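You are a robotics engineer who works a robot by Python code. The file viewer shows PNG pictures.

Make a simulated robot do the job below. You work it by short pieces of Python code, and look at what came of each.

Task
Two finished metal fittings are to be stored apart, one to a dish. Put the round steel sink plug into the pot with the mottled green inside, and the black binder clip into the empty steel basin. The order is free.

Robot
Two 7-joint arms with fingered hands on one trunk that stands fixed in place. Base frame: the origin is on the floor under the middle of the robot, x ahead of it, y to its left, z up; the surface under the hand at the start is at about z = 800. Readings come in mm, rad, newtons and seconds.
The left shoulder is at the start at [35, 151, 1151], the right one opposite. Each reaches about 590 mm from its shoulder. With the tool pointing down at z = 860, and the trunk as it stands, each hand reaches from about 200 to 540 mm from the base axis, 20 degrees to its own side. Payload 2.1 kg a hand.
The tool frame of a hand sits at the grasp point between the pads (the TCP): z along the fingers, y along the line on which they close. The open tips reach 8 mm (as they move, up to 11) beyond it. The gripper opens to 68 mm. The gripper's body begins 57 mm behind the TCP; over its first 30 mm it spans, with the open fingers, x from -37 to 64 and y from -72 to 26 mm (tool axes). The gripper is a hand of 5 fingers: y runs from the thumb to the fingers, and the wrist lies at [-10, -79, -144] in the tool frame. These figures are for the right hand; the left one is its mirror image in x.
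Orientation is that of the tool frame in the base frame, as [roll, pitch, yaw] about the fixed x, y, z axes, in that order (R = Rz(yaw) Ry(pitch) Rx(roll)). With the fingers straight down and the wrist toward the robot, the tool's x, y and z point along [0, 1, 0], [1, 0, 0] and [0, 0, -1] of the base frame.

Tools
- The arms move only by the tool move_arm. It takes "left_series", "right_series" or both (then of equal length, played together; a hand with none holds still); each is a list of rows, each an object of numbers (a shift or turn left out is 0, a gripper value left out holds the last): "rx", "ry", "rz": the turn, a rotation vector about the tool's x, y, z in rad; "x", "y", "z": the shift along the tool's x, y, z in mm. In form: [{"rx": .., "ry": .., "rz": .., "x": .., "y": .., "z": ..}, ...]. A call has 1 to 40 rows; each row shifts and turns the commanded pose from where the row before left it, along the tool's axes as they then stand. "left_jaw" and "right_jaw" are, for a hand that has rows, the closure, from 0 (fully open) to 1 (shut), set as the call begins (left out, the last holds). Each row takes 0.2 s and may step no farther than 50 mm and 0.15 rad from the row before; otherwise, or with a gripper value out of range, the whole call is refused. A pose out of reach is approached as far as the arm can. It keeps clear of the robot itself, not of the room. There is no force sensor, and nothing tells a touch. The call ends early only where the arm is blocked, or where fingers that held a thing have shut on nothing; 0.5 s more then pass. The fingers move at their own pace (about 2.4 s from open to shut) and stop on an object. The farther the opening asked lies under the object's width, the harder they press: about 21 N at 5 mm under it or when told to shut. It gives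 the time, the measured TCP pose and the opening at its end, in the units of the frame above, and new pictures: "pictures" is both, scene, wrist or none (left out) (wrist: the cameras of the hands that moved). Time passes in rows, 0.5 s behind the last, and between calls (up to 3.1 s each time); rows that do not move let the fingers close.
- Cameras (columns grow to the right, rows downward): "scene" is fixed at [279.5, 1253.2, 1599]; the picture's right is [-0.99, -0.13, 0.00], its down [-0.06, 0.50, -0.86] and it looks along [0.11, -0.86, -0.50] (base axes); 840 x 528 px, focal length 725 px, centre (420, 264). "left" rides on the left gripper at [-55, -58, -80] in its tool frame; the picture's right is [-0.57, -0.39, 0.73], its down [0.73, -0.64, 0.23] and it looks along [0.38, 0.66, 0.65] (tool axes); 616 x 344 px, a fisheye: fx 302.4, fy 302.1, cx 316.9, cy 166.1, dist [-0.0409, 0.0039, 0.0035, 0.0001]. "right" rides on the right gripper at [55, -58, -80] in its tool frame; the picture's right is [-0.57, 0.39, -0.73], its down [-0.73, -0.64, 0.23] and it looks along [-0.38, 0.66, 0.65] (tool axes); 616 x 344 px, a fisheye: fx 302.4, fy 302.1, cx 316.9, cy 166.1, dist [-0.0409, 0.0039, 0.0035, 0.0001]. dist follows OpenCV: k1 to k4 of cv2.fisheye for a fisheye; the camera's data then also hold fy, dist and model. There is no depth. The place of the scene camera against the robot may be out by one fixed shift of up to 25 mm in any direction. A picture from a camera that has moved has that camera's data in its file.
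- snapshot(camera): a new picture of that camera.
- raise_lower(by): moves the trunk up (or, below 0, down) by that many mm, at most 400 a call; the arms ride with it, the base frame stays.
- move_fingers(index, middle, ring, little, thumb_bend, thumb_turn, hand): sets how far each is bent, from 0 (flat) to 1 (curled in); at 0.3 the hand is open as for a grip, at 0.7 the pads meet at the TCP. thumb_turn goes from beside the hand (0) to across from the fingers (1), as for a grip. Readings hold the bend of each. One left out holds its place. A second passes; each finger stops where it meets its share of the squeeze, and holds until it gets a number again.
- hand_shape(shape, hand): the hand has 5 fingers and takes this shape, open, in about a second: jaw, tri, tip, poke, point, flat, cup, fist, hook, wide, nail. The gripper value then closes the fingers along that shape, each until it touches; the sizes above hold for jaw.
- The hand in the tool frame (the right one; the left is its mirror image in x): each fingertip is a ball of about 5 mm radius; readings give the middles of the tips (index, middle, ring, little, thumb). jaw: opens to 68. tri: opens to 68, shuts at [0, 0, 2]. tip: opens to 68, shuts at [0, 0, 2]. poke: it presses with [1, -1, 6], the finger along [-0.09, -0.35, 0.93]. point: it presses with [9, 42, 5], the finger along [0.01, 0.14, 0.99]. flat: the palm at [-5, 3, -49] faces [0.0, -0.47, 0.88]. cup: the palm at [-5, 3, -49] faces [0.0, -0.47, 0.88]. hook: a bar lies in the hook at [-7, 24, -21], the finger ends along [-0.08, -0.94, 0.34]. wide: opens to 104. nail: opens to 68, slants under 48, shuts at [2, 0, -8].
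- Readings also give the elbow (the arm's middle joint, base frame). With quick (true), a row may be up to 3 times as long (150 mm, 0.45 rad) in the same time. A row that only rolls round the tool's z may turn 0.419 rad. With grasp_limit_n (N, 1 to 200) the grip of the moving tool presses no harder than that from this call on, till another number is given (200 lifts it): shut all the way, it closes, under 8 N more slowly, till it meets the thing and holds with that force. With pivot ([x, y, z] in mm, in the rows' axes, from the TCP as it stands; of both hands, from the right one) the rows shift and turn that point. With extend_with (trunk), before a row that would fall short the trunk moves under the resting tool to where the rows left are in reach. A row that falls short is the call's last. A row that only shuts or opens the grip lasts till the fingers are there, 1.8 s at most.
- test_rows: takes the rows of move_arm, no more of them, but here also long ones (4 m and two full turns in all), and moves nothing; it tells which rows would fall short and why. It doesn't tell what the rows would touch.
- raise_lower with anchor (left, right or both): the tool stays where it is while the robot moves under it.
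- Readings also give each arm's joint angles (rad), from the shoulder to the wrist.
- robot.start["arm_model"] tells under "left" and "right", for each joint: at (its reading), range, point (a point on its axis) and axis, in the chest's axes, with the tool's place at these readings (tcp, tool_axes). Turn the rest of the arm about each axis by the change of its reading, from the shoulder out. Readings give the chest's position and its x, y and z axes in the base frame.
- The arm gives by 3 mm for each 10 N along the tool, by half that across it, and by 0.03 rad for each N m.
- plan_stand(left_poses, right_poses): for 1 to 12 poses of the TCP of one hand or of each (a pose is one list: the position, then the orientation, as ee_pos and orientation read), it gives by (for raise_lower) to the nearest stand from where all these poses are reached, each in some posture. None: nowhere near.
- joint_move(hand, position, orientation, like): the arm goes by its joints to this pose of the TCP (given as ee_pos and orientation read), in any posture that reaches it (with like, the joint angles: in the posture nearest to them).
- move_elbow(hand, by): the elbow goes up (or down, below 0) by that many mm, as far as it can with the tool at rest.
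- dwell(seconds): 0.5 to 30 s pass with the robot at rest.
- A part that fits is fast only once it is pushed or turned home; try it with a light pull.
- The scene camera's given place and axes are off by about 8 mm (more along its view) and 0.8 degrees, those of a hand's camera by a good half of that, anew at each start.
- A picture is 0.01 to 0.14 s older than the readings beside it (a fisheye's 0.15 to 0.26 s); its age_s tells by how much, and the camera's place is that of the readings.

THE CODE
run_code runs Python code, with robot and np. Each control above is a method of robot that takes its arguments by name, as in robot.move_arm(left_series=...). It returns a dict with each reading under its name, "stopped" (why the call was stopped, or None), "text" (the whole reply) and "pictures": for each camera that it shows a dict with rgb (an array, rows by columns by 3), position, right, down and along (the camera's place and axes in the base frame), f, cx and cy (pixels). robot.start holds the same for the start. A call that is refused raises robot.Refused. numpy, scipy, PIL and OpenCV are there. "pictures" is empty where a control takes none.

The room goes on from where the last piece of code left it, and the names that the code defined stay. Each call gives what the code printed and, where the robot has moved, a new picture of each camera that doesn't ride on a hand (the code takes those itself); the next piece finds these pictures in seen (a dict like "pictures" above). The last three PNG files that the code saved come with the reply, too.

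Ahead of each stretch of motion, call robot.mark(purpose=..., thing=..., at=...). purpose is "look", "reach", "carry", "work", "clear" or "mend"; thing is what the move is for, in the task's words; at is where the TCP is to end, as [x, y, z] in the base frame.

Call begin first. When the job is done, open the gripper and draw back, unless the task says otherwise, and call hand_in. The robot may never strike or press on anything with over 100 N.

Request:
begin()

```text
The code runs in /workdir/runs/start0.
time_s: 0.0
left_ee_pos: [342.3, 238.5, 1189.4]
left_orientation: [-3.14, 0.0, 1.57]
left_width: 67.6
left_shape: jaw
left_bend: [0.3, 0.3, 0.3, 0.3, 0.3, 0.97]
left_fingertips: [[-3.2, 38.0, 2.2], [7.3, 38.2, 2.6], [18.9, 39.3, 0.0], [28.1, 36.5, -12.2], [-0.6, -38.6, 0.9]]
left_joint angles: [1.607, 0.974, -0.581, 1.787, 1.271, -2.019, 0.559]
left_elbow: [170.2, 323.4, 1167.5]
right_ee_pos: [415.5, -3.8, 1130.2]
right_orientation: [-3.14, 0.001, 1.571]
right_width: 67.8
right_shape: jaw
right_bend: [0.3, 0.3, 0.3, 0.3, 0.3, 0.97]
right_fingertips: [[3.3, 37.8, 1.8], [-6.4, 38.7, 3.0], [-18.0, 38.4, -0.5], [-27.7, 37.6, -12.2], [0.5, -38.7, 2.0]]
right_joint angles: [1.637, 0.169, -0.972, 1.447, 0.845, -1.862, 0.965]
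right_elbow: [253.1, -169.9, 1164.3]
trunk travel left (down, up): [-391.0, 512.0]
chest position: [21.2, 1.6, 1152.4]
chest axes: [[0.9975, -0.0001, -0.0709], [0.0, 1.0, -0.0015], [0.0709, 0.0015, 0.9975]]
at 0 s; pictures: scene
```

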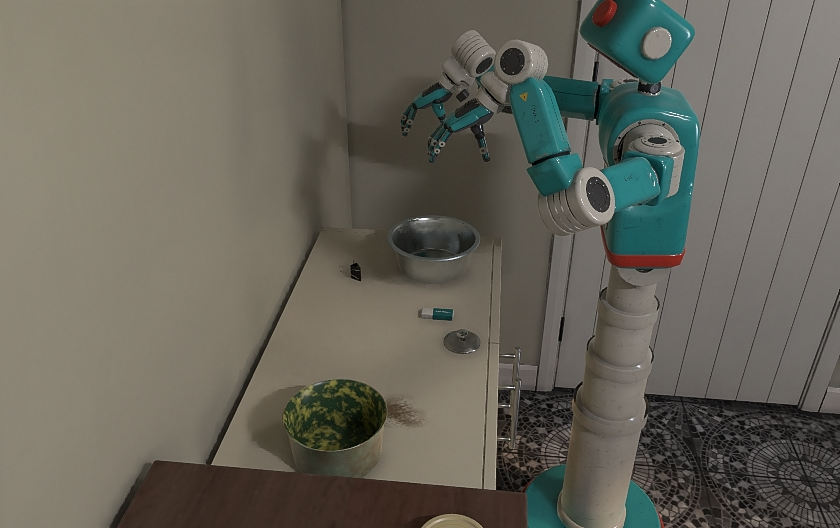

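```python
from PIL import Image
import cv2, json
print(robot.start.keys())
print(robot.start['arm_model'])
S=robot.snapshot(camera='scene')['pictures']['scene']
print({k:v for k,v in S.items() if k!='rgb'})
L=robot.snapshot(camera='left')['pictures']['left']
Rr=robot.snapshot(camera='right')['pictures']['right']
print({k:v for k,v in L.items() if k!='rgb'})
print({k:v for k,v in Rr.items() if k!='rgb'})
Image.fromarray(S['rgb']).crop((260,190,540,490)).resize((1120,1200),Image.LANCZOS).save('s.png')
Image.fromarray(L['rgb']).resize((1232,688),Image.LANCZOS).save('l.png')
Image.fromarray(Rr['rgb']).resize((1232,688),Image.LANCZOS).save('r.png')
```

```text
dict_keys(['stopped', 'text', 'time_s', 'left_ee_pos', 'left_orientation', 'left_width', 'left_shape', 'left_bend', 'left_fingertips', 'left_joint angles', 'left_elbow', 'right_ee_pos', 'right_orientation', 'right_width', 'right_shape', 'right_bend', 'right_fingertips', 'right_joint angles', 'right_elbow', 'trunk travel left (down, up)', 'chest position', 'chest axes', 'pictures', 'arm_model'])
{'left': {'at': [1.60797, 0.9732, -0.58137, 1.78669, 1.26973, -2.019, 0.5592], 'range': [[-1.15192, 2.96706], [-0.40143, 2.56563], [-2.56563, 2.56563], [0.03491, 2.51327], [-2.86234, 2.86234], [-2.00713, 2.00713], [-3.00197, 3.00197]], 'point': [[14.7, 90.0, 0.1], [14.7, 149.2, 0.2], [51.5, 203.3, 1.8], [148.0, 321.9, 27.3], [182.9, 309.7, 85.9], [222.4, 243.9, 199.5], [258.7, 244.0, 158.2]], 'axis': [[0.0001, -1.0, -0.0015], [-0.0417, -0.0015, 0.9991], [-0.5621, -0.8267, -0.0247], [0.7132, -0.4694, -0.5205], [-0.2886, 0.4801, -0.8284], [-0.3985, -0.8469, -0.352], [-0.6595, -0.002, 0.7517]], 'slides': [False, False, False, False, False, False, False], 'tcp': [312.1, 234.3, 61.9], 'tool_axes': [[-0.0003, 1.0, 0.0025], [0.9972, 0.0001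, 0.0744], [0.0743, 0.0025, -0.9972]]}, 'right': {'at': [1.63694, 0.16982, -0.97285, 1.44723, 0.84456, -1.86209, 0.96499], 'range': [[-1.15192, 2.96706], [-0.40143, 2.56563], [-2.56563, 2.56563], [0.03491, 2.51327], [-2.86234, 2.86234], [-2.00713, 2.00713], [-3.00197, 3.00197]], 'point': [[14.7, -93.4, -0.1], [14.7, -152.5, -0.2], [79.1, -163.6, 4.3], [231.9, -168.8, 29.5], [270.6, -124.9, 66.6], [300.7, -17.0, 145.7], [337.0, -16.9, 104.4]], 'axis': [[0.0001, -1.0, -0.0015], [0.0707, 0.0015, -0.9975], [0.9832, -0.169, 0.0695], [-0.1533, -0.556, 0.8169], [0.2199, 0.7867, 0.5768], [0.6184, -0.5697, 0.5413], [0.6595, 0.0017, -0.7517]], 'slides': [False, False, False, False, False, False, False], 'tcp': [390.4, -6.8, 8.2], 'tool_axes': [[-0.0008, 1.0, 0.0015], [0.9972, 0.0007, 0.0743], [0.0743, 0.0016, -0.9972]]}}
{'position': array([ 279.5, 1253.2, 1599. ]), 'right': array([-0.9917, -0.1284,  0.    ]), 'down': array([-0.0648,  0.5003, -0.8634]), 'along': array([ 0.1109, -0.8563, -0.5045]), 'f': 725.3, 'cx': 420.0, 'cy': 264.0, 'age_s': 0.087}
{'position': array([ 283.6,  182. , 1269.9]), 'right': array([-0.3881, -0.5657, -0.7276]), 'down': array([-0.6398,  0.7336, -0.2292]), 'along': array([ 0.6634,  0.3766, -0.6466]), 'f': 302.4, 'cx': 316.9, 'cy': 166.1, 'fy': 302.1, 'dist': array([-0.0409,  0.0039,  0.0035,  0.0001]), 'model': 'fisheye', 'age_s': 0.182}
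{'position': array([ 358.2,   52. , 1210.1]), 'right': array([ 0.3889, -0.5655,  0.7274]), 'down': array([-0.6399, -0.7337, -0.2283]), 'along': array([ 0.6627, -0.3766, -0.6472]), 'f': 302.4, 'cx': 316.9, 'cy': 166.1, 'fy': 302.1, 'dist': array([-0.0409,  0.0039,  0.0035,  0.0001]), 'model': 'fisheye', 'age_s': 0.185}
at 0 s; pictures: s.png, l.png, r.png
```

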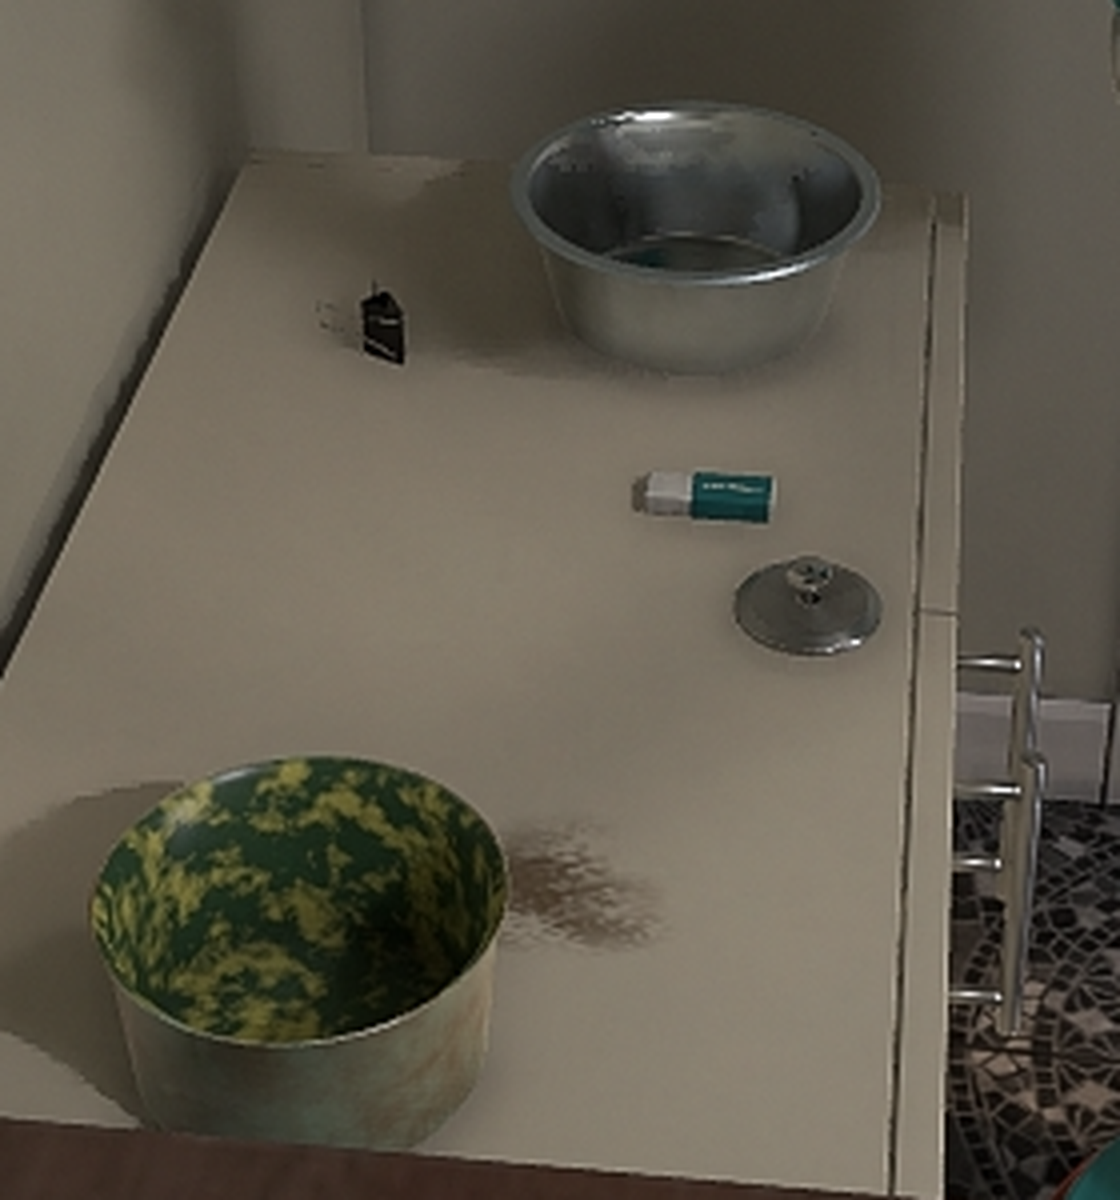

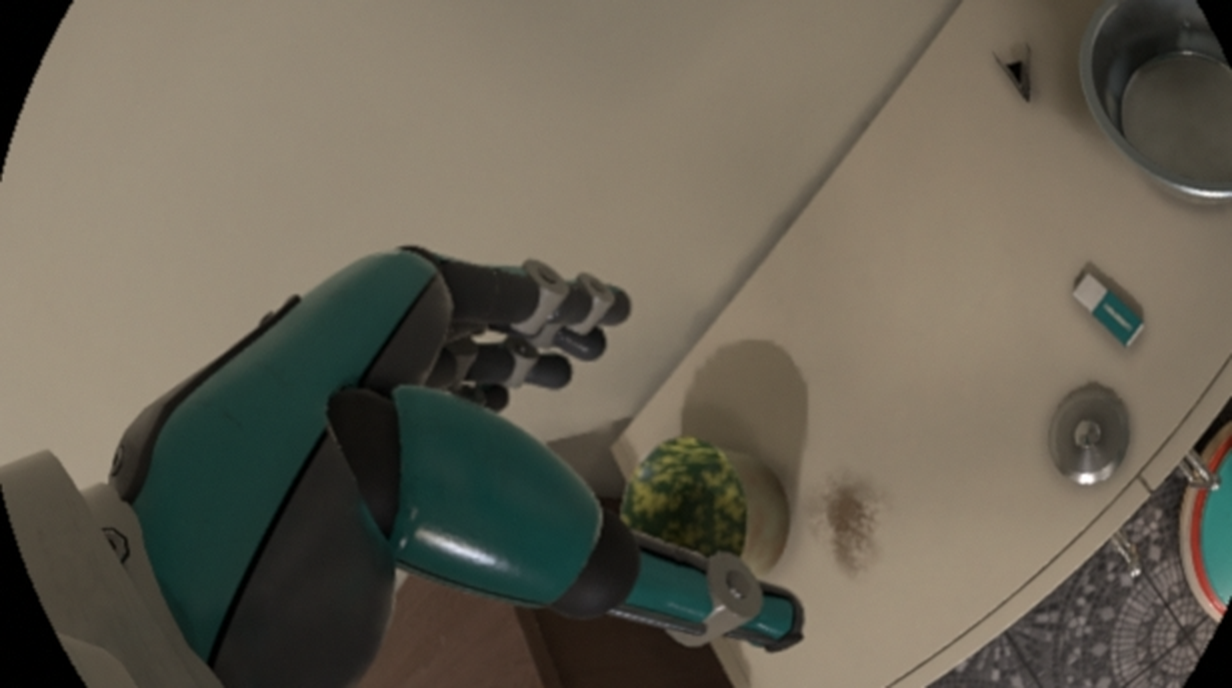

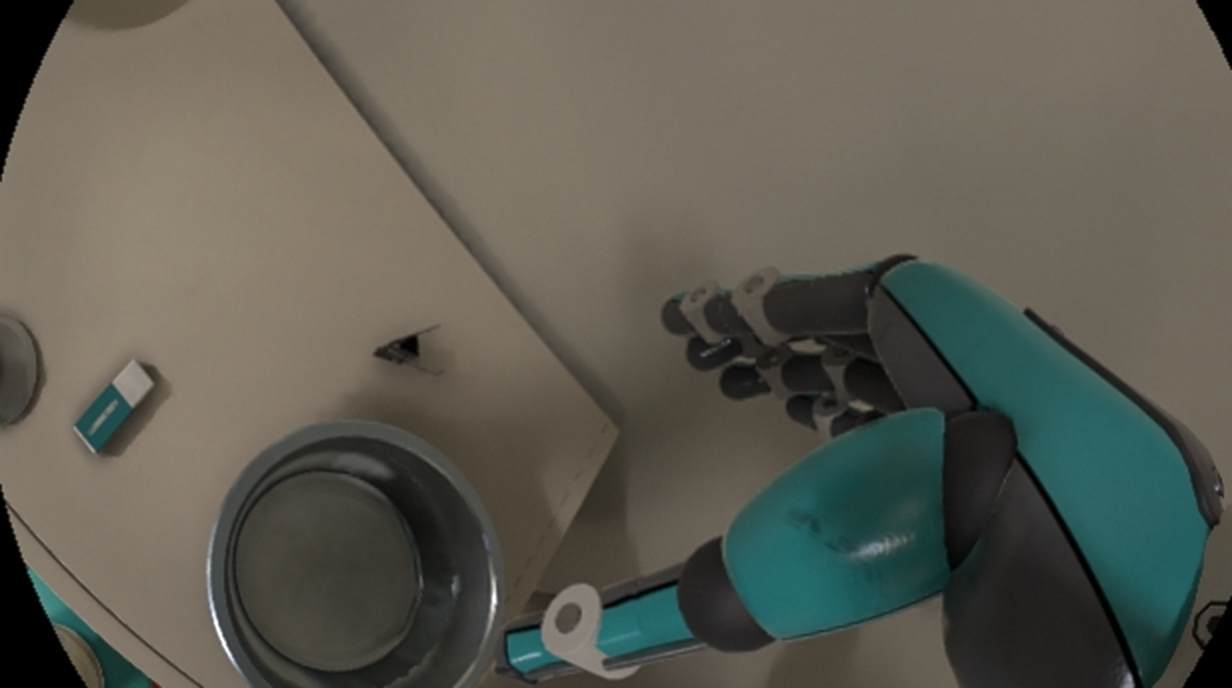

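```python
from scipy.spatial.transform import Rotation as Rot
def ray(c,u,v):
    if c.get('model')=='fisheye':
        K=np.array([[c['f'],0,c['cx']],[0,c['fy'],c['cy']],[0,0,1.]])
        x=(u-c['cx'])/c['f']; y=(v-c['cy'])/c['fy']; rd=np.hypot(x,y); k=c['dist']
        th=rd
        for _ in range(20):
            f=th*(1+k[0]*th**2+k[1]*th**4+k[2]*th**6+k[3]*th**8)-rd
            th-=f/(1+3*k[0]*th**2+5*k[1]*th**4+7*k[2]*th**6+9*k[3]*th**8)
        d=np.array([np.sin(th)*x/max(rd,1e-9),np.sin(th)*y/max(rd,1e-9),np.cos(th)])
    else:
        d=np.array([(u-c['cx'])/c['f'],(v-c['cy'])/c['f'],1.])
    w=d[0]*np.array(c['right'])+d[1]*np.array(c['down'])+d[2]*np.array(c['along'])
    return np.array(c['position'],float),w/np.linalg.norm(w)
def proj(c,p):
    d=np.array(p,float)-c['position']; x,y,z=d@c['right'],d@c['down'],d@c['along']
    if c.get('model')=='fisheye':
        r=np.hypot(x,y); th=np.arctan2(r,z); k=c['dist']
        rd=th*(1+k[0]*th**2+k[1]*th**4+k[2]*th**6+k[3]*th**8)
        return np.array([c['cx']+c['f']*rd*x/r,c['cy']+c['fy']*rd*y/r])
    return np.array([c['cx']+c['f']*x/z,c['cy']+c['f']*y/z])
def onz(c,u,v,z):
    o,d=ray(c,u,v); return o+d*(z-o[2])/d[2]
def tri(obs):
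    A=np.zeros((3,3));b=np.zeros(3);rs=[ray(*o) for o in obs]
    for o,d in rs:
        M=np.eye(3)-np.outer(d,d);A+=M;b+=M@o
    p=np.linalg.solve(A,b)
    return p.round(1),[round(float(np.linalg.norm(np.cross(p-o,d))),1) for o,d in rs]
def crop(c,u,v,h,s=10,gain=1.5):
    a=np.clip(c['rgb'].astype(float)*gain,0,255).astype(np.uint8)
    im=Image.fromarray(a).crop((u-h,v-h,u+h,v+h)).resize((2*h*s,2*h*s),Image.BICUBIC)
    from PIL import ImageDraw
    d=ImageDraw.Draw(im)
    for x in range(u-h,u+h):
        if x%10==0:
            X=(x-(u-h)+.5)*s; d.line([X,0,X,10],fill='yellow'); d.text((X+2,10),str(x),fill='yellow')
    for y in range(v-h,v+h):
        if y%10==0:
            Y=(y-(v-h)+.5)*s; d.line([0,Y,10,Y],fill='yellow'); d.text((12,Y-4),str(y),fill='yellow')
    return im
def hcat(ims,name):
    W=sum(i.width for i in ims);H=max(i.height for i in ims);o=Image.new('RGB',(W,H));x=0
    for i in ims:o.paste(i,(x,0));x+=i.width
    o.save(name)
hcat([crop(S,355,272,25),crop(L,507,37,25),crop(Rr,205,175,25)],'clip.png')
hcat([crop(S,462,342,30),crop(L,545,218,30)],'plug.png')
hcat([crop(S,436,314,25),crop(L,555,153,25),crop(Rr,58,203,25)],'er.png')
for z in (800,):
    print('clip',onz(S,356,279,z),onz(L,508,37,z),onz(Rr,202,175,z))
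    print('plug',onz(S,462,342,z),onz(L,545,218,z))
    print('eraser',onz(S,436,314,z),onz(L,555,153,z),onz(Rr,57,203,z))
```

```text
clip [580.93499306 -23.44648676 800.        ] [578.22226908 -26.14166072 800.        ] [568.86195397 -22.53315128 800.        ]
plug [341.70353858 169.85831744 800.        ] [328.68612323 176.28030967 800.        ]
eraser [399.28357843  84.99715305 800.        ] [383.00165342  95.48359196 800.        ] [376.87693396 101.52818768 800.        ]
at 0 s; pictures: clip.png, plug.png, er.png
```

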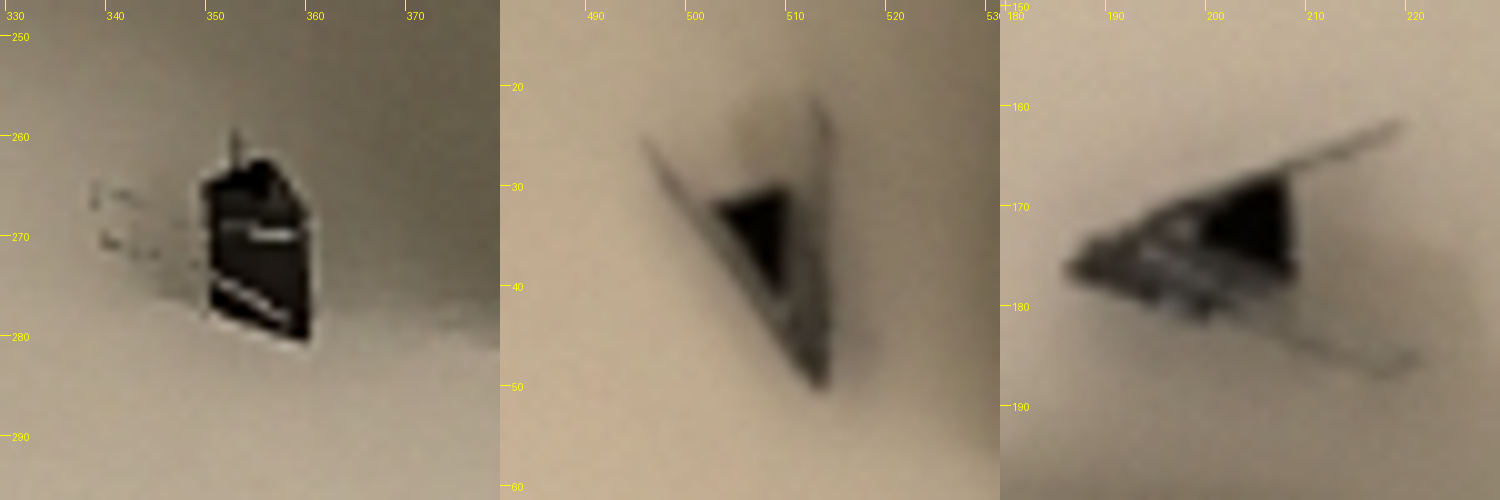

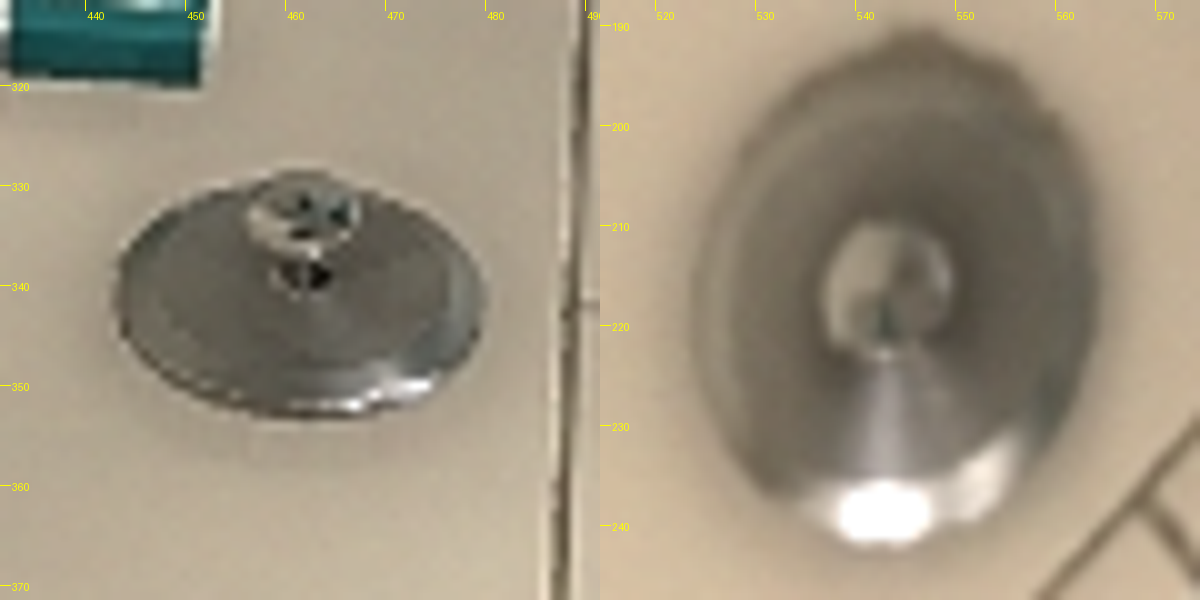

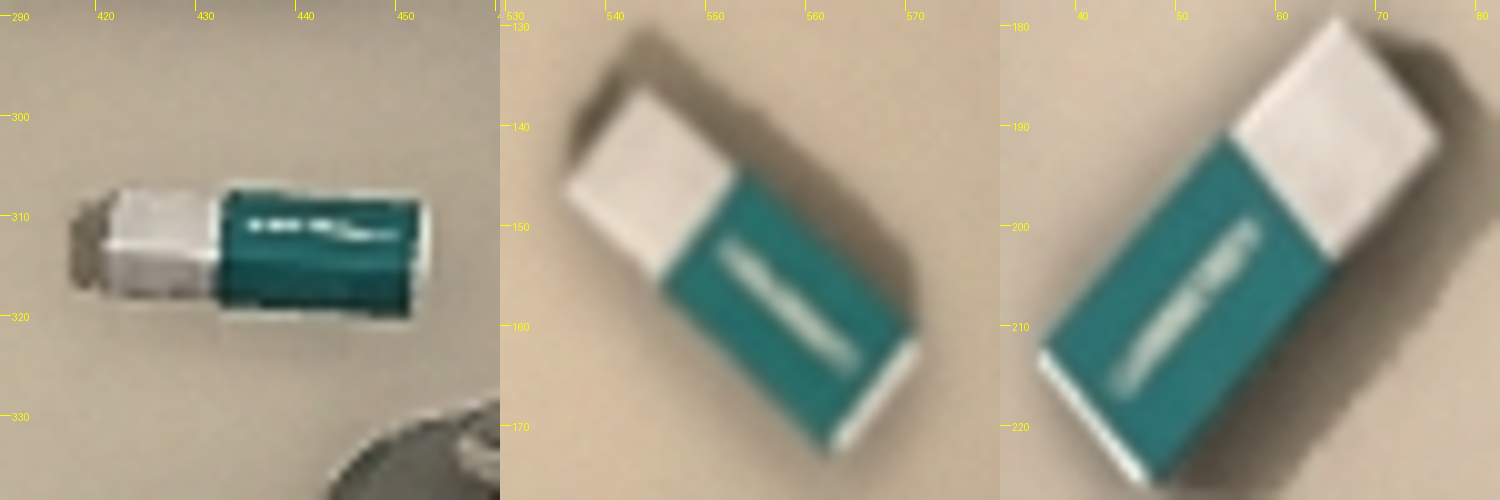

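```python
print('erA',tri([(L,543.7,136),(Rr,76.5,191.5)]),tri([(L,543.7,136),(Rr,76.5,191.5),(S,422.5,307.5)]))
print('erB',tri([(L,536,146.5),(Rr,66,179)]),tri([(L,536,146.5),(Rr,66,179),(S,421,313)]))
print('erC',tri([(L,563,173),(Rr,36,213)]),tri([(L,563,173),(Rr,36,213),(S,452.7,315)]))
print('erD',tri([(L,571.3,162),(Rr,47,226)]),tri([(L,571.3,162),(Rr,47,226),(S,453.5,309)]))
print('clip apex top',tri([(L,513.5,50.5),(Rr,186,176)]),tri([(Rr,186,176),(S,360,267.5)]))
print('knob',tri([(L,543,216.5),(S,461.7,332.5)]))
print('disc',tri([(L,544,217.5),(S,461.5,341.5)]))
print('seam',tri([(L,568.3,237),(S,487.8,342)]))
for z in (800,810,830):
  print(z,'clip L',[onz(L,*p,z).round(0) for p in [(513.5,50.5),(502.5,32),(510.5,30),(495.5,25),(513,21)]])
  print(z,'clip R',[onz(Rr,*p,z).round(0) for p in [(186,176),(208,167),(209,178),(220,162),(221,186)]])
print('clip S',[onz(S,*p,800).round(0) for p in [(360,281),(350.5,277)]])
print('plug S',[onz(S,*p,803).round(0) for p in [(443,341),(480,342),(462,353.5),(461,330)]])
print('plug L',[onz(L,*p,803).round(0) for p in [(524,219),(564.5,216),(543,242),(545,193)]])
hcat([crop(S,435,247,55,6),crop(S,335,428,60,6)],'d.png')
```

```text
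erA (array([407.1,  91.2, 822.2]), [1.8, 1.8]) (array([414.2,  90.9, 815.3]), [3.3, 7.8, 11.1])
erB (array([406.5, 111.8, 823.1]), [1.9, 1.9]) (array([413.8, 111.9, 816.5]), [3.6, 8.1, 11.7])
erC (array([347.7, 111.6, 822.2]), [2.1, 2.1]) (array([353.5, 111.8, 818.8]), [3.4, 7.7, 11.1])
erD (array([348. ,  90.9, 821.6]), [2.0, 2.0]) (array([353.8,  90.9, 818.6]), [3.6, 7.6, 11.1])
clip apex top (array([544.7,  -3.3, 809.9]), [1.8, 1.8]) (array([550.9,  -2.4, 833.8]), [17.3, 17.3])
knob (array([336.3, 177.3, 826. ]), [6.2, 6.2])
disc (array([336.1, 176.9, 805.5]), [6.2, 6.2])
seam (array([287.5, 167.9, 803.2]), [7.0, 7.0])
800 clip L [array([552.,  -7., 800.]), array([594., -30., 800.]), array([583., -43., 800.]), array([617., -37., 800.]), array([589., -64., 800.])]
800 clip R [array([547.,  -5., 800.]), array([586., -21., 800.]), array([575., -34., 800.]), array([609., -30., 800.]), array([581., -57., 800.])]
810 clip L [array([547.,  -3., 810.]), array([588., -26., 810.]), array([576., -38., 810.]), array([610., -32., 810.]), array([583., -59., 810.])]
810 clip R [array([543.,  -4., 810.]), array([581., -19., 810.]), array([569., -32., 810.]), array([603., -28., 810.]), array([575., -54., 810.])]
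830 clip L [array([535.,   5., 830.]), array([575., -17., 830.]), array([563., -28., 830.]), array([595., -23., 830.]), array([570., -48., 830.])]
830 clip R [array([534.,  -1., 830.]), array([570., -16., 830.]), array([559., -28., 830.]), array([591., -24., 830.]), array([565., -49., 830.])]
clip S [array([571., -17., 800.]), array([594., -30., 800.])]
plug S [array([376., 175., 803.]), array([309., 170., 803.]), array([339., 208., 803.]), array([346., 136., 803.])]
plug L [array([352., 201., 803.]), array([307., 152., 803.]), array([305., 201., 803.]), array([355., 151., 803.])]
at 0 s; pictures: d.png
```

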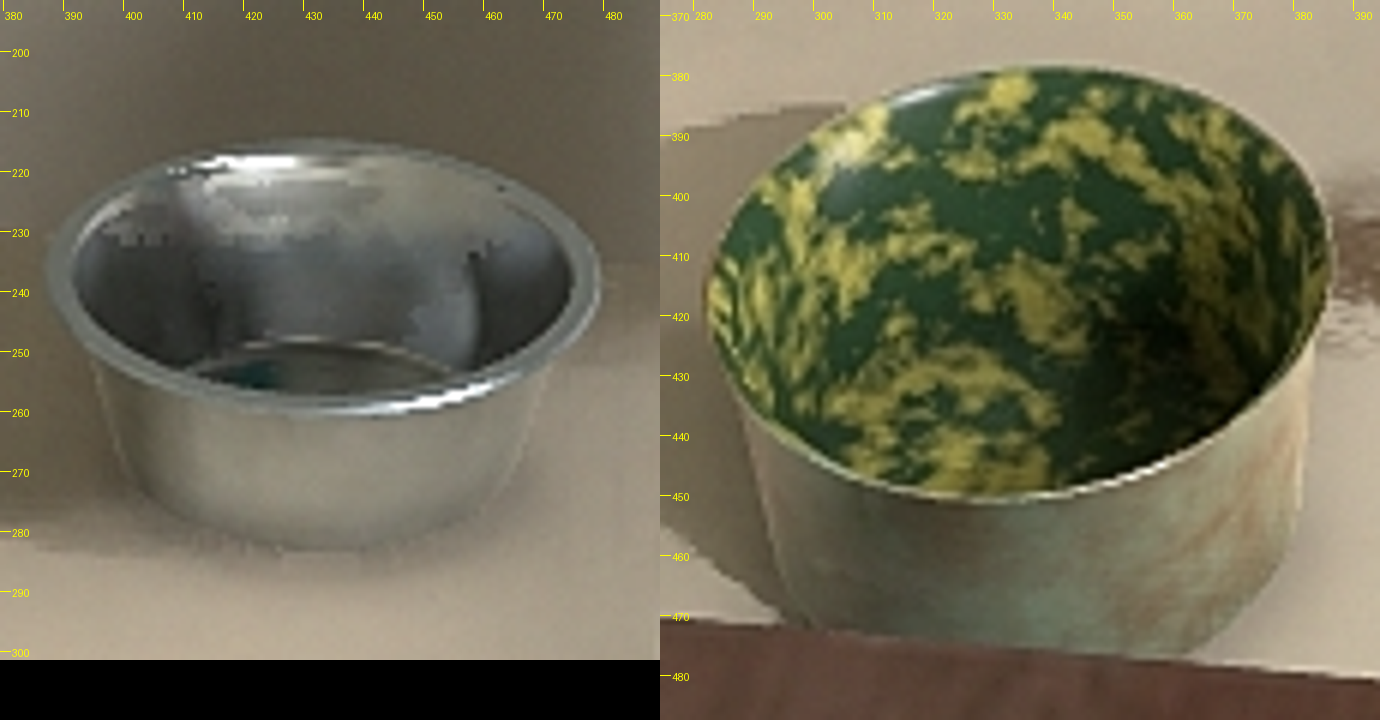

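```python
hcat([crop(L,352,255,50,7),crop(Rr,178,280,80,5)],'d.png')
hcat([crop(L,280,175,45,8,2),crop(L,380,305,35,8,2)],'fl.png')
hcat([crop(Rr,365,180,45,8,2),crop(Rr,270,315,35,8,2)],'fr.png')
def Rm(o): return Rot.from_euler('xyz',o).as_matrix()
st=robot.start
for h,c in (('left',L),('right',Rr)):
    for t in st[h+'_fingertips']:
        print(h,t,proj(c,np.array(st[h+'_ee_pos'])+Rm(st[h+'_orientation'])@np.array(t)).round(1))
```

```text
left [-3.2, 38.0, 2.2] [300.6 157.7]
left [7.3, 38.2, 2.6] [289.  174.2]
left [18.9, 39.3, 0.0] [271.5 188.8]
left [28.1, 36.5, -12.2] [242.9 201.5]
left [-0.6, -38.6, 0.9] [378.3 311.6]
right [3.3, 37.8, 1.8] [332.9 157.9]
right [-6.4, 38.7, 3.0] [343.  172.8]
right [-18.0, 38.4, -0.5] [361.3 189.2]
right [-27.7, 37.6, -12.2] [391.1 200.1]
right [0.5, -38.7, 2.0] [251.2 313.9]
at 0 s; pictures: d.png, fl.png, fr.png
```

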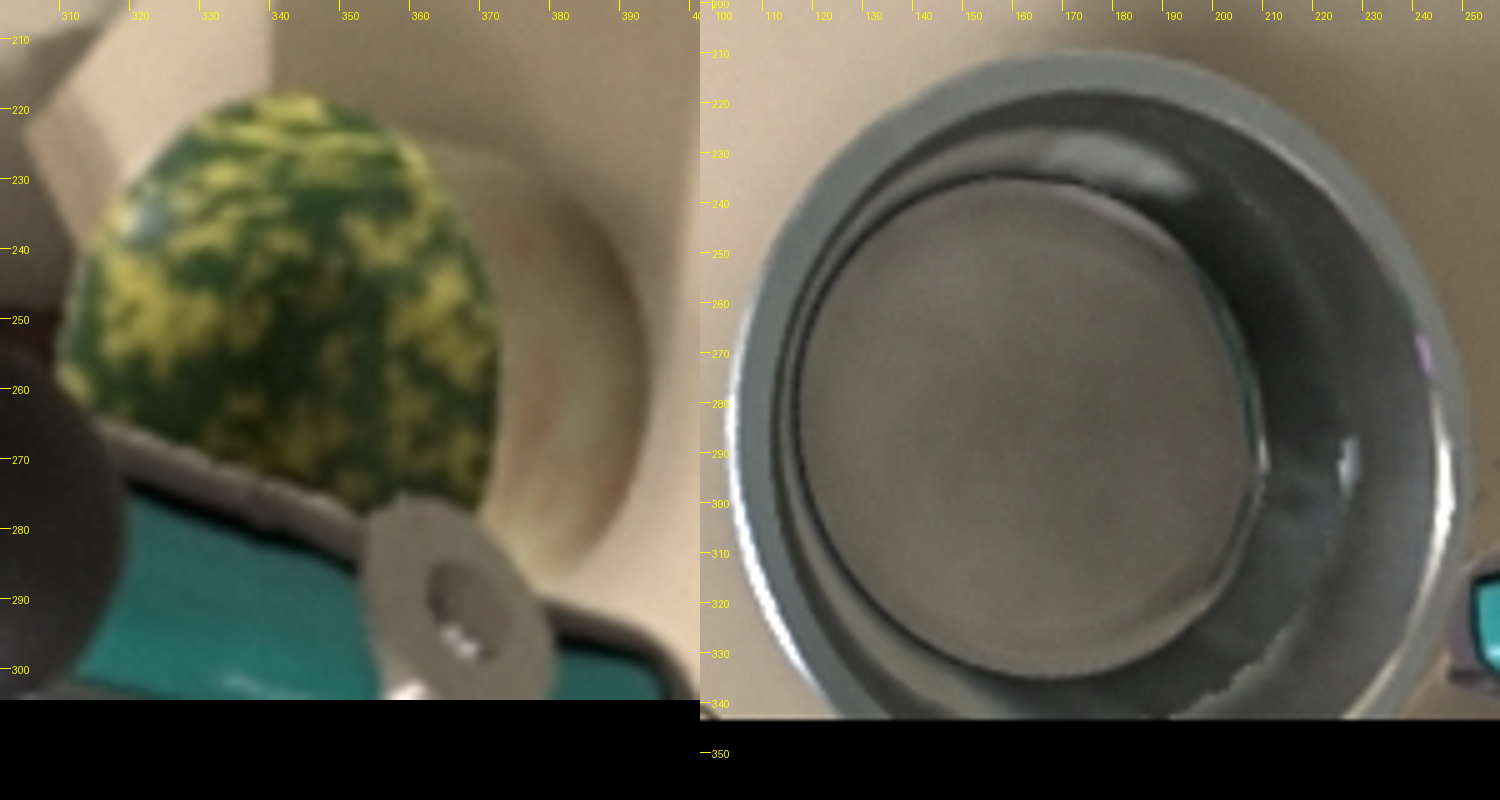

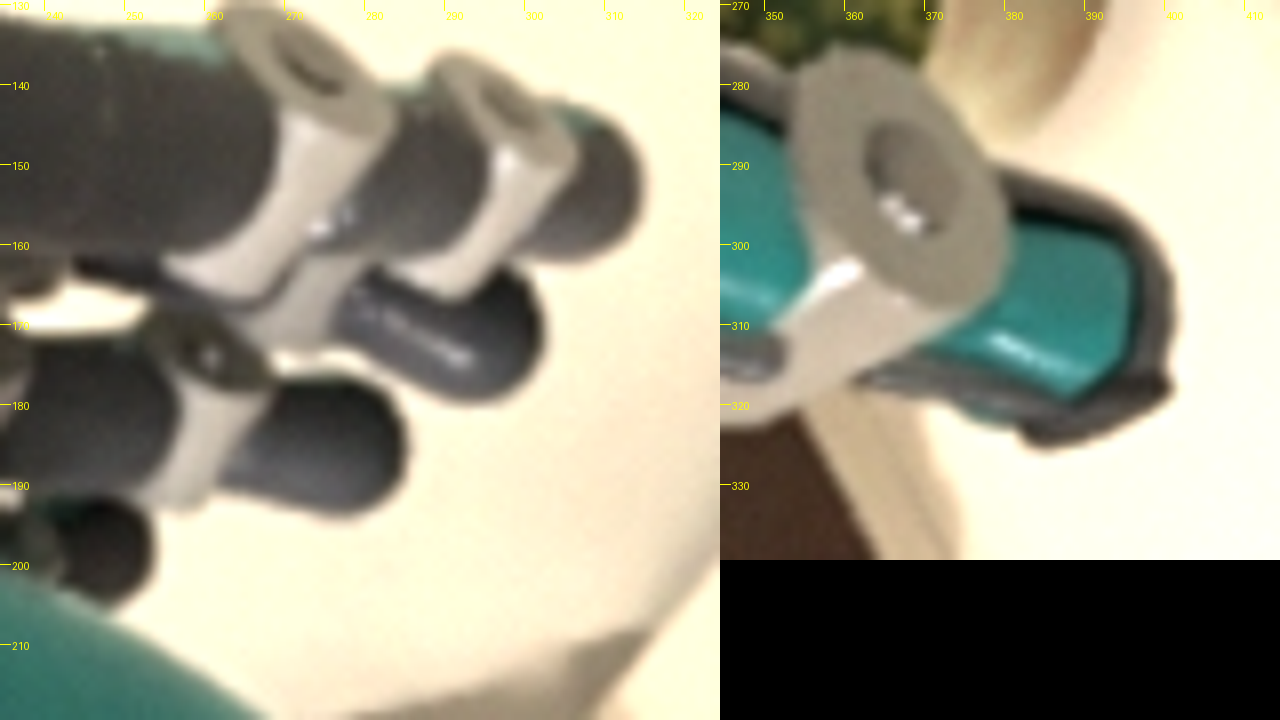

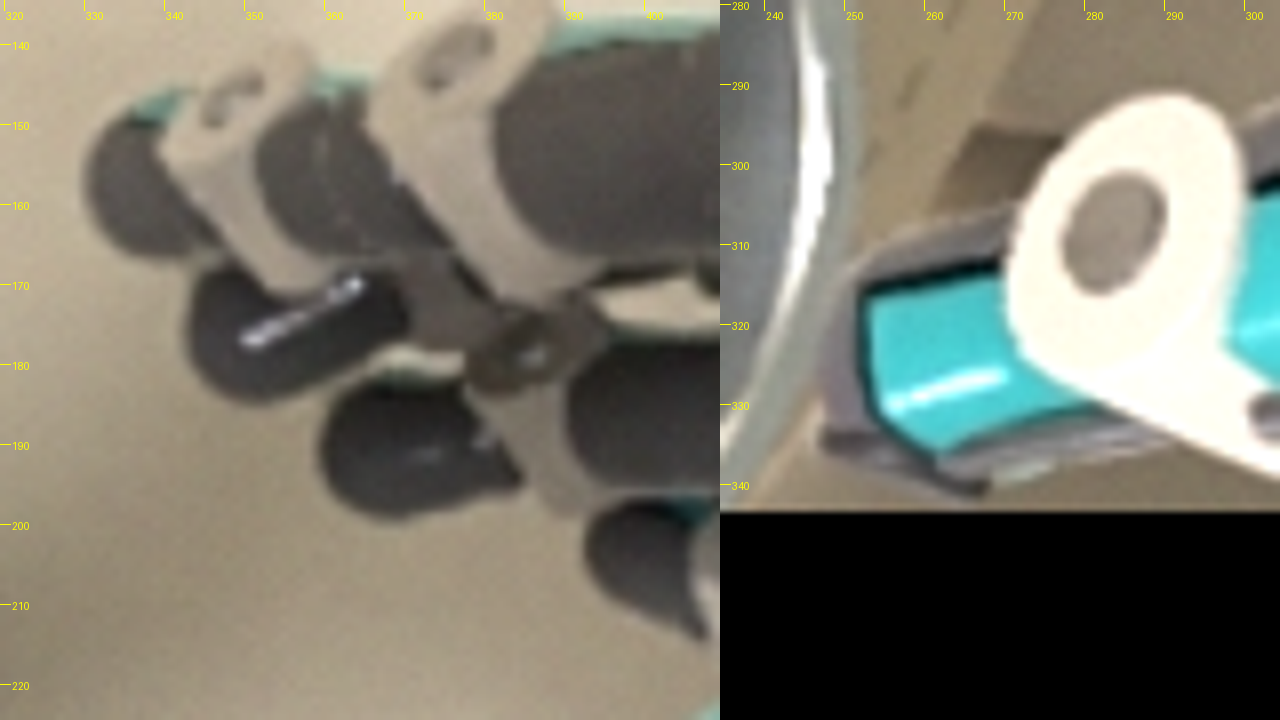

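```python
from scipy.optimize import least_squares
S['g']='S';L['g']='L';Rr['g']='R'
def corr(c,p):
    M=np.array([c['right'],c['down'],c['along']]).T
    M2=M@Rot.from_rotvec(p[3:6]).as_matrix()
    d=dict(c); d['position']=c['position']+M@p[:3]; d['right'],d['down'],d['along']=M2.T
    return d
known=[]
for h,c,obs in (('left',L,[(305.5,153),(293.5,171),(276.5,185.3),(247,198.5),(386,308)]),('right',Rr,[(339,157.5),(351.5,176.5),(368,190.5),(399.5,203.5),(261,322)])):
    for i,(t,o) in enumerate(zip(st[h+'_fingertips'],obs)):
        known.append((c,np.array(st[h+'_ee_pos'])+Rm(st[h+'_orientation'])@np.array(t),o,1.5 if i<4 else 4))
pts={'erA':[(L,543.7,136),(Rr,76.5,191.5),(S,422.5,307.5)],
'erB':[(L,536,146.5),(Rr,66,179),(S,421,313)],
'erC':[(L,563,173),(Rr,36,213),(S,452.7,315)],
'erD':[(L,571.3,162),(Rr,47,226),(S,453.5,309)],
'knob':[(L,543,216.5),(S,461.7,332.5)],
'seam':[(L,568.3,237),(S,487.8,342)],
'apexb':[(L,513.5,50.5),(Rr,186,176),(S,360,281)],
'corner':[(Rr,309.5,215),(S,321.5,228)],
}
circ={'pot':([520,450,890,80],[(S,*p) for p in [(281.5,417),(387,411),(340,378.3),(329,451.5),(300,391),(370,386),(370,438),(298,442)]]+[(L,*p) for p in [(343,217.5),(373,255),(309.5,255),(320,228),(362,227),(371,273)]]),
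'basin':([400,-90,880,100],[(S,*p) for p in [(387.5,236),(479.5,239),(434,214.5),(435,261),(405,220),(465,222)]]+[(Rr,*p) for p in [(174,209),(102.5,285),(251.5,288),(122,232),(225,231),(121,341),(236,341)]]),
'basinb':([400,-90,805,70],[(Rr,*p) for p in [(160,234.5),(116.5,282),(209.5,287),(168,335.5)]]),
'disc':([330,177,805,33],[(S,*p) for p in [(443,341),(480,342),(462,353.5),(450,332.3),(474,333.5)]]+[(L,*p) for p in [(524,219),(564.5,216),(543,242),(530,200),(558,233)]])}
onplane=['seam','apexb','corner']
def solve(verbose=True):
    names=list(pts); cn=list(circ)
    x0=np.concatenate([np.zeros(18),[800]]+[tri(pts[n])[0] for n in names]+[circ[n][0] for n in cn])
    def unpack(x):
        P={'S':x[0:6],'L':x[6:12],'R':x[12:18]}
        X={n:x[19+3*i:22+3*i] for i,n in enumerate(names)}
        o=19+3*len(names)
        C={n:x[o+4*i:o+4*i+4] for i,n in enumerate(cn)}
        return P,x[18],X,C
    def res(x):
        P,zt,X,C=unpack(x); r=[]; cache={}
        def cc(c):
            if id(c) not in cache: cache[id(c)]=corr(c,P[c['g']])
            return cache[id(c)]
        r+=list(P['S'][:3]/12)+list(P['S'][3:]/0.01)
        for g in 'LR': r+=list(P[g][:3]/3)+list(P[g][3:]/0.006)
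        r.append((zt-800)/6)
        for c,p,o,s in known: r+=list((proj(cc(c),p)-o)/s)
        for n in names:
            for c,u,v in pts[n]: r+=list((proj(cc(c),X[n])-(u,v))/0.8)
            if n in onplane: r.append((X[n][2]-zt)/1)
        for n in cn:
            for c,u,v in circ[n][1]:
                q=onz(cc(c),u,v,C[n][2]); dd=q[:2]-C[n][:2]; e=np.linalg.norm(dd)-C[n][3]
                r.append(e/(np.linalg.norm(q-c['position'])/c['f'])/1.0)
            if n=='basinb': r.append((C[n][2]-zt-4)/2)
        return np.array(r)
    s=least_squares(res,x0,x_scale=np.where(np.isin(np.arange(len(x0)),[3,4,5,9,10,11,15,16,17]),0.002,1))
    P,zt,X,C=unpack(s.x); sd=np.sqrt(np.diag(np.linalg.inv(s.jac.T@s.jac))); Ps,zs,Xs,Cs=unpack(sd)
    if verbose:
        print('cost',s.cost,'n',len(s.fun),'table',zt,zs)
        for g in P: print(g,P[g].round(4))
        for n in X: print(n,X[n].round(1),Xs[n].round(1))
        for n in C: print(n,C[n].round(1),Cs[n].round(1))
    return P,zt,X,C
P,zt,X,C=solve()
```

```text
cost 19.841640112432522 n 126 table 797.5230112600706 3.6913995036139706
S [-5.3833e+00 -1.5561e+01  2.4860e+00 -1.6600e-02  1.5700e-02  9.5000e-03]
L [-2.695e+00  8.421e-01  1.010e-02 -6.600e-03  4.000e-03  1.200e-03]
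R [-3.4214e+00 -3.4900e-01  3.1978e+00  4.0000e-03  3.4000e-03  2.1000e-03]
erA [409.6  92.4 810.1] [1.9 1.8 3.9]
erB [409.2 113.4 811.4] [1.9 1.7 3.9]
erC [348.8 113.  811. ] [1.8 1.7 3.9]
erD [349.1  91.9 810.4] [1.8 1.8 4. ]
knob [328.  179.9 821.1] [1.8 1.8 4.1]
seam [278.6 170.4 797.3] [1.9 1.9 3.7]
apexb [550.4  -4.1 798. ] [2.7 2.2 3.7]
corner [ 682.3 -227.8  797.3] [4.1 4.4 3.8]
pot [496.3 473.7 880.4  75.3] [2.6 3.  3.2 0.8]
basin [404.5 -76.3 873.7  96.9] [1.8 2.3 3.5 1. ]
basinb [404.9 -77.7 801.5  70.6] [2.2 2.6 4.2 1. ]
disc [327.9 179.6 800.2  34.5] [1.8 2.  3.9 0.6]
at 0 s; pictures: none, as the robot has not moved
```

```python
Lc,Rc,Sc=corr(L,P['L']),corr(Rr,P['R']),corr(S,P['S'])
for z in (798,814,830):
  print(z,'clip L',[onz(Lc,*p,z).round(0)[:2] for p in [(513.5,50.5),(502.5,32),(510.5,30),(509.5,42),(495.5,25),(513,21)]])
  print(z,'clip R',[onz(Rc,*p,z).round(0)[:2] for p in [(186,176),(208,167),(209,178),(198,172),(220,162),(221,186)]])
  print(z,'clip S',[onz(Sc,*p,z).round(0)[:2] for p in [(360,281),(350.5,277),(360,267.5),(349.7,264.5),(356,262)]])
def pose(yaw,tilt=0,side=0):
    # yaw: azimuth of tool y; tilt: fingers lean toward +y tool (outward)
    R0=np.array([[0,1,0],[1,0,0],[0,0,-1.]]).T
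    return Rot.from_euler('z',yaw,degrees=True).as_matrix()@R0@Rot.from_euler('x',-tilt,degrees=True).as_matrix()@Rot.from_euler('y',side,degrees=True).as_matrix()
def eul(R): return list(Rot.from_matrix(R).as_euler('xyz'))
print(pose(0,20).round(2))
def ps(h,p,R):
    r=robot.plan_stand(**{h+'_poses':[list(map(float,p))+eul(R)]}); return r['text']
for y,t in ((0,0),(20,0),(45,0),(20,15),(45,15),(20,30)):
    print('clip',y,t,ps('right',[568,-20,815],pose(y,t)))
for y,t in ((35,0),(35,15),(35,30)):
    print('pot',y,t,ps('left',[496,474,830],pose(y,t)))
for y,t in ((0,0),(35,0),(0,15)):
    print('plug',y,t,ps('left',[328,180,820],pose(y,t)))
```

```text
798 clip L [array([551.,  -4.]), array([593., -27.]), array([581., -40.]), array([568., -15.]), array([615., -34.]), array([588., -61.])]
798 clip R [array([550.,  -4.]), array([589., -19.]), array([577., -32.]), array([570., -13.]), array([612., -28.]), array([584., -55.])]
798 clip S [array([551.,  -6.]), array([573., -20.]), array([560., -59.]), array([585., -69.]), array([573., -81.])]
814 clip L [array([542.,   2.]), array([583., -20.]), array([571., -32.]), array([559.,  -9.]), array([604., -27.]), array([578., -53.])]
814 clip R [array([543.,  -1.]), array([580., -17.]), array([569., -29.]), array([561., -10.]), array([602., -25.]), array([575., -51.])]
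814 clip S [array([545.,  18.]), array([568.,   5.]), array([555., -34.]), array([579., -43.]), array([567., -55.])]
830 clip L [array([533.,   9.]), array([572., -13.]), array([561., -25.]), array([549.,  -2.]), array([593., -19.]), array([568., -44.])]
830 clip R [array([535.,   1.]), array([571., -14.]), array([560., -26.]), array([553.,  -8.]), array([592., -22.]), array([566., -47.])]
830 clip S [array([540.,  43.]), array([562.,  30.]), array([549.,  -8.]), array([573., -18.]), array([562., -29.])]
[[ 0.    0.94  0.34]
 [ 1.    0.    0.  ]
 [ 0.    0.34 -0.94]]
clip 0 0 by: None
clip 20 0 by: None
clip 45 0 by: None
clip 20 15 by: None
clip 45 15 by: None
clip 20 30 by: -300.0
pot 35 0 by: None
pot 35 15 by: None
pot 35 30 by: -300.0
plug 0 0 by: 0.0
plug 35 0 by: 0.0
plug 0 15 by: 0.0
at 0 s; pictures: scene
```

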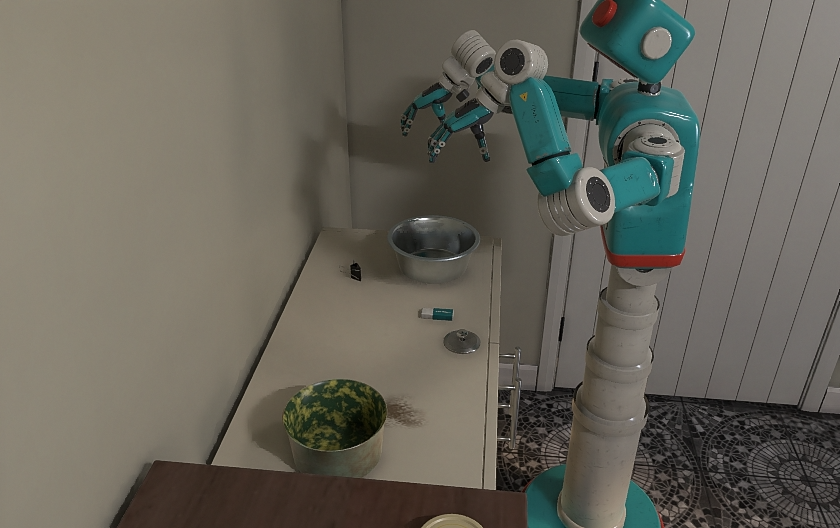

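```python
AM=robot.start['arm_model']
def fk(h,q,chest=None,axes=None):
    m=AM[h]; Rt=np.eye(3); t=np.zeros(3); js=[]
    for p,a,q0,qi in zip(m['point'],m['axis'],m['at'],q):
        p=np.array(p);a=np.array(a);a=a/np.linalg.norm(a)
        js.append(Rt@p+t)
        Ri=Rot.from_rotvec(a*(qi-q0)).as_matrix()
        t=Rt@(p-Ri@p)+t; Rt=Rt@Ri
    tcp=Rt@np.array(m['tcp'])+t; R=Rt@np.array(m['tool_axes']).T
    A=np.array(st['chest axes'] if axes is None else axes).T; c=np.array(st['chest position'] if chest is None else chest)
    return c+A@tcp,A@R,np.array([c+A@j for j in js])
for h in ('left','right'):
    p,R,js=fk(h,st[h+'_joint angles']); print(p.round(1),R.round(2),js.round(0))
    print(np.linalg.norm(js[3]-js[1]),np.linalg.norm(js[5]-js[3]), R.T@(js[5]-p), R.T@(js[6]-p))
import time
t0=time.time()
for y in (0,20,45):
  for t in (20,25,30,35,40):
    print('clip',y,t,ps('right',[568,-20,815],pose(y,t)))
for t in (20,25,30,35,40):
    print('pot',t,ps('left',[496,474,830],pose(35,t)),ps('left',[480,463,840],pose(35,t)))
print(time.time()-t0)
```

```text
[ 336.7  236.  1191.4] [[ 0.  1.  0.]
 [ 1. -0.  0.]
 [ 0.  0. -1.]] [[  36.   92. 1151.]
 [  36.  151. 1151.]
 [  73.  205. 1150.]
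 [ 171.  324. 1169.]
 [ 210.  312. 1225.]
 [ 257.  246. 1335.]
 [ 290.  246. 1291.]]
219.83993097378757 203.15823962732844 [   9.97087994  -79.21299392 -143.86054112] [  9.95682219 -46.08624745 -99.97729298]
[ 411.1   -4.9 1133.1] [[-0.  1.  0.]
 [ 1.  0.  0.]
 [ 0.  0. -1.]] [[  36.  -92. 1151.]
 [  36. -151. 1151.]
 [ 100. -162. 1151.]
 [ 255. -167. 1166.]
 [ 296. -123. 1200.]
 [ 331.  -15. 1277.]
 [ 365.  -15. 1233.]]
219.82984528087525 203.17496903575523 [  -9.92205024  -79.24241562 -143.8010727 ] [ -9.91296958 -46.11147987 -99.91791373]
clip 0 20 by: -300.0
clip 0 25 by: -300.0
clip 0 30 by: -300.0
clip 0 35 by: -300.0
clip 0 40 by: -300.0
clip 20 20 by: -300.0
clip 20 25 by: -300.0
clip 20 30 by: -300.0
clip 20 35 by: -300.0
clip 20 40 by: -300.0
clip 45 20 by: None
clip 45 25 by: None
clip 45 30 by: None
clip 45 35 by: -300.0
clip 45 40 by: -300.0
pot 20 by: None by: -200.0
pot 25 by: None by: -200.0
pot 30 by: -300.0 by: -300.0
pot 35 by: -300.0 by: -300.0
pot 40 by: -300.0 by: -300.0
3.0058727264404297
at 0 s; pictures: scene
```

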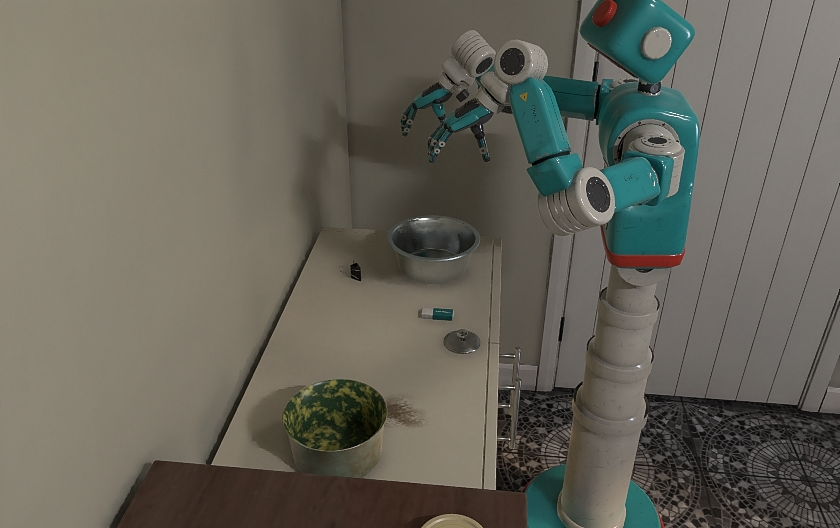

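```python
from PIL import ImageDraw
acc=np.mean([robot.snapshot(camera='scene')['pictures']['scene']['rgb'].astype(float) for _ in range(4)],0)
Sa=dict(S);Sa['rgb']=acc
def overlay(c,cc,u,v,h,s,ptsw,gain=1.7):
    im=crop(c,u,v,h,s,gain);d=ImageDraw.Draw(im)
    for lab,p in ptsw:
        x,y=proj(cc,p);X_=(x-(u-h)+.5)*s;Y_=(y-(v-h)+.5)*s
        d.ellipse([X_-3,Y_-3,X_+3,Y_+3],fill='red');d.text((X_+4,Y_),lab,fill='white')
    return im
pw=[]
for h in ('left','right'):
    p0=np.array(st[h+'_ee_pos']);R0=Rm(st[h+'_orientation']);m=1 if h=='right' else -1
    for t in st[h+'_fingertips']: pw.append(('',p0+R0@t))
    pw+=[(h[0]+'W',p0+R0@[-10*m,-79,-144]),(h[0]+'cam',p0+R0@[55*m,-58,-80]),(h[0]+'j7',p0+R0@[-10*m,-46,-100]),(h[0]+'tcp',p0),(h[0]+'el',np.array(st[h+'_elbow']))]
    if h=='left':
        for z in (-20,-40,-60,-80): pw.append((f'-40,{z}',p0+R0@[0,-40,z]))
overlay(Sa,Sc,480,100,90,7,pw).save('h.png')
crop(Sa,480,100,90,7,1.8).save('h2.png')
```

```text
at 0 s; pictures: h.png, h2.png
```

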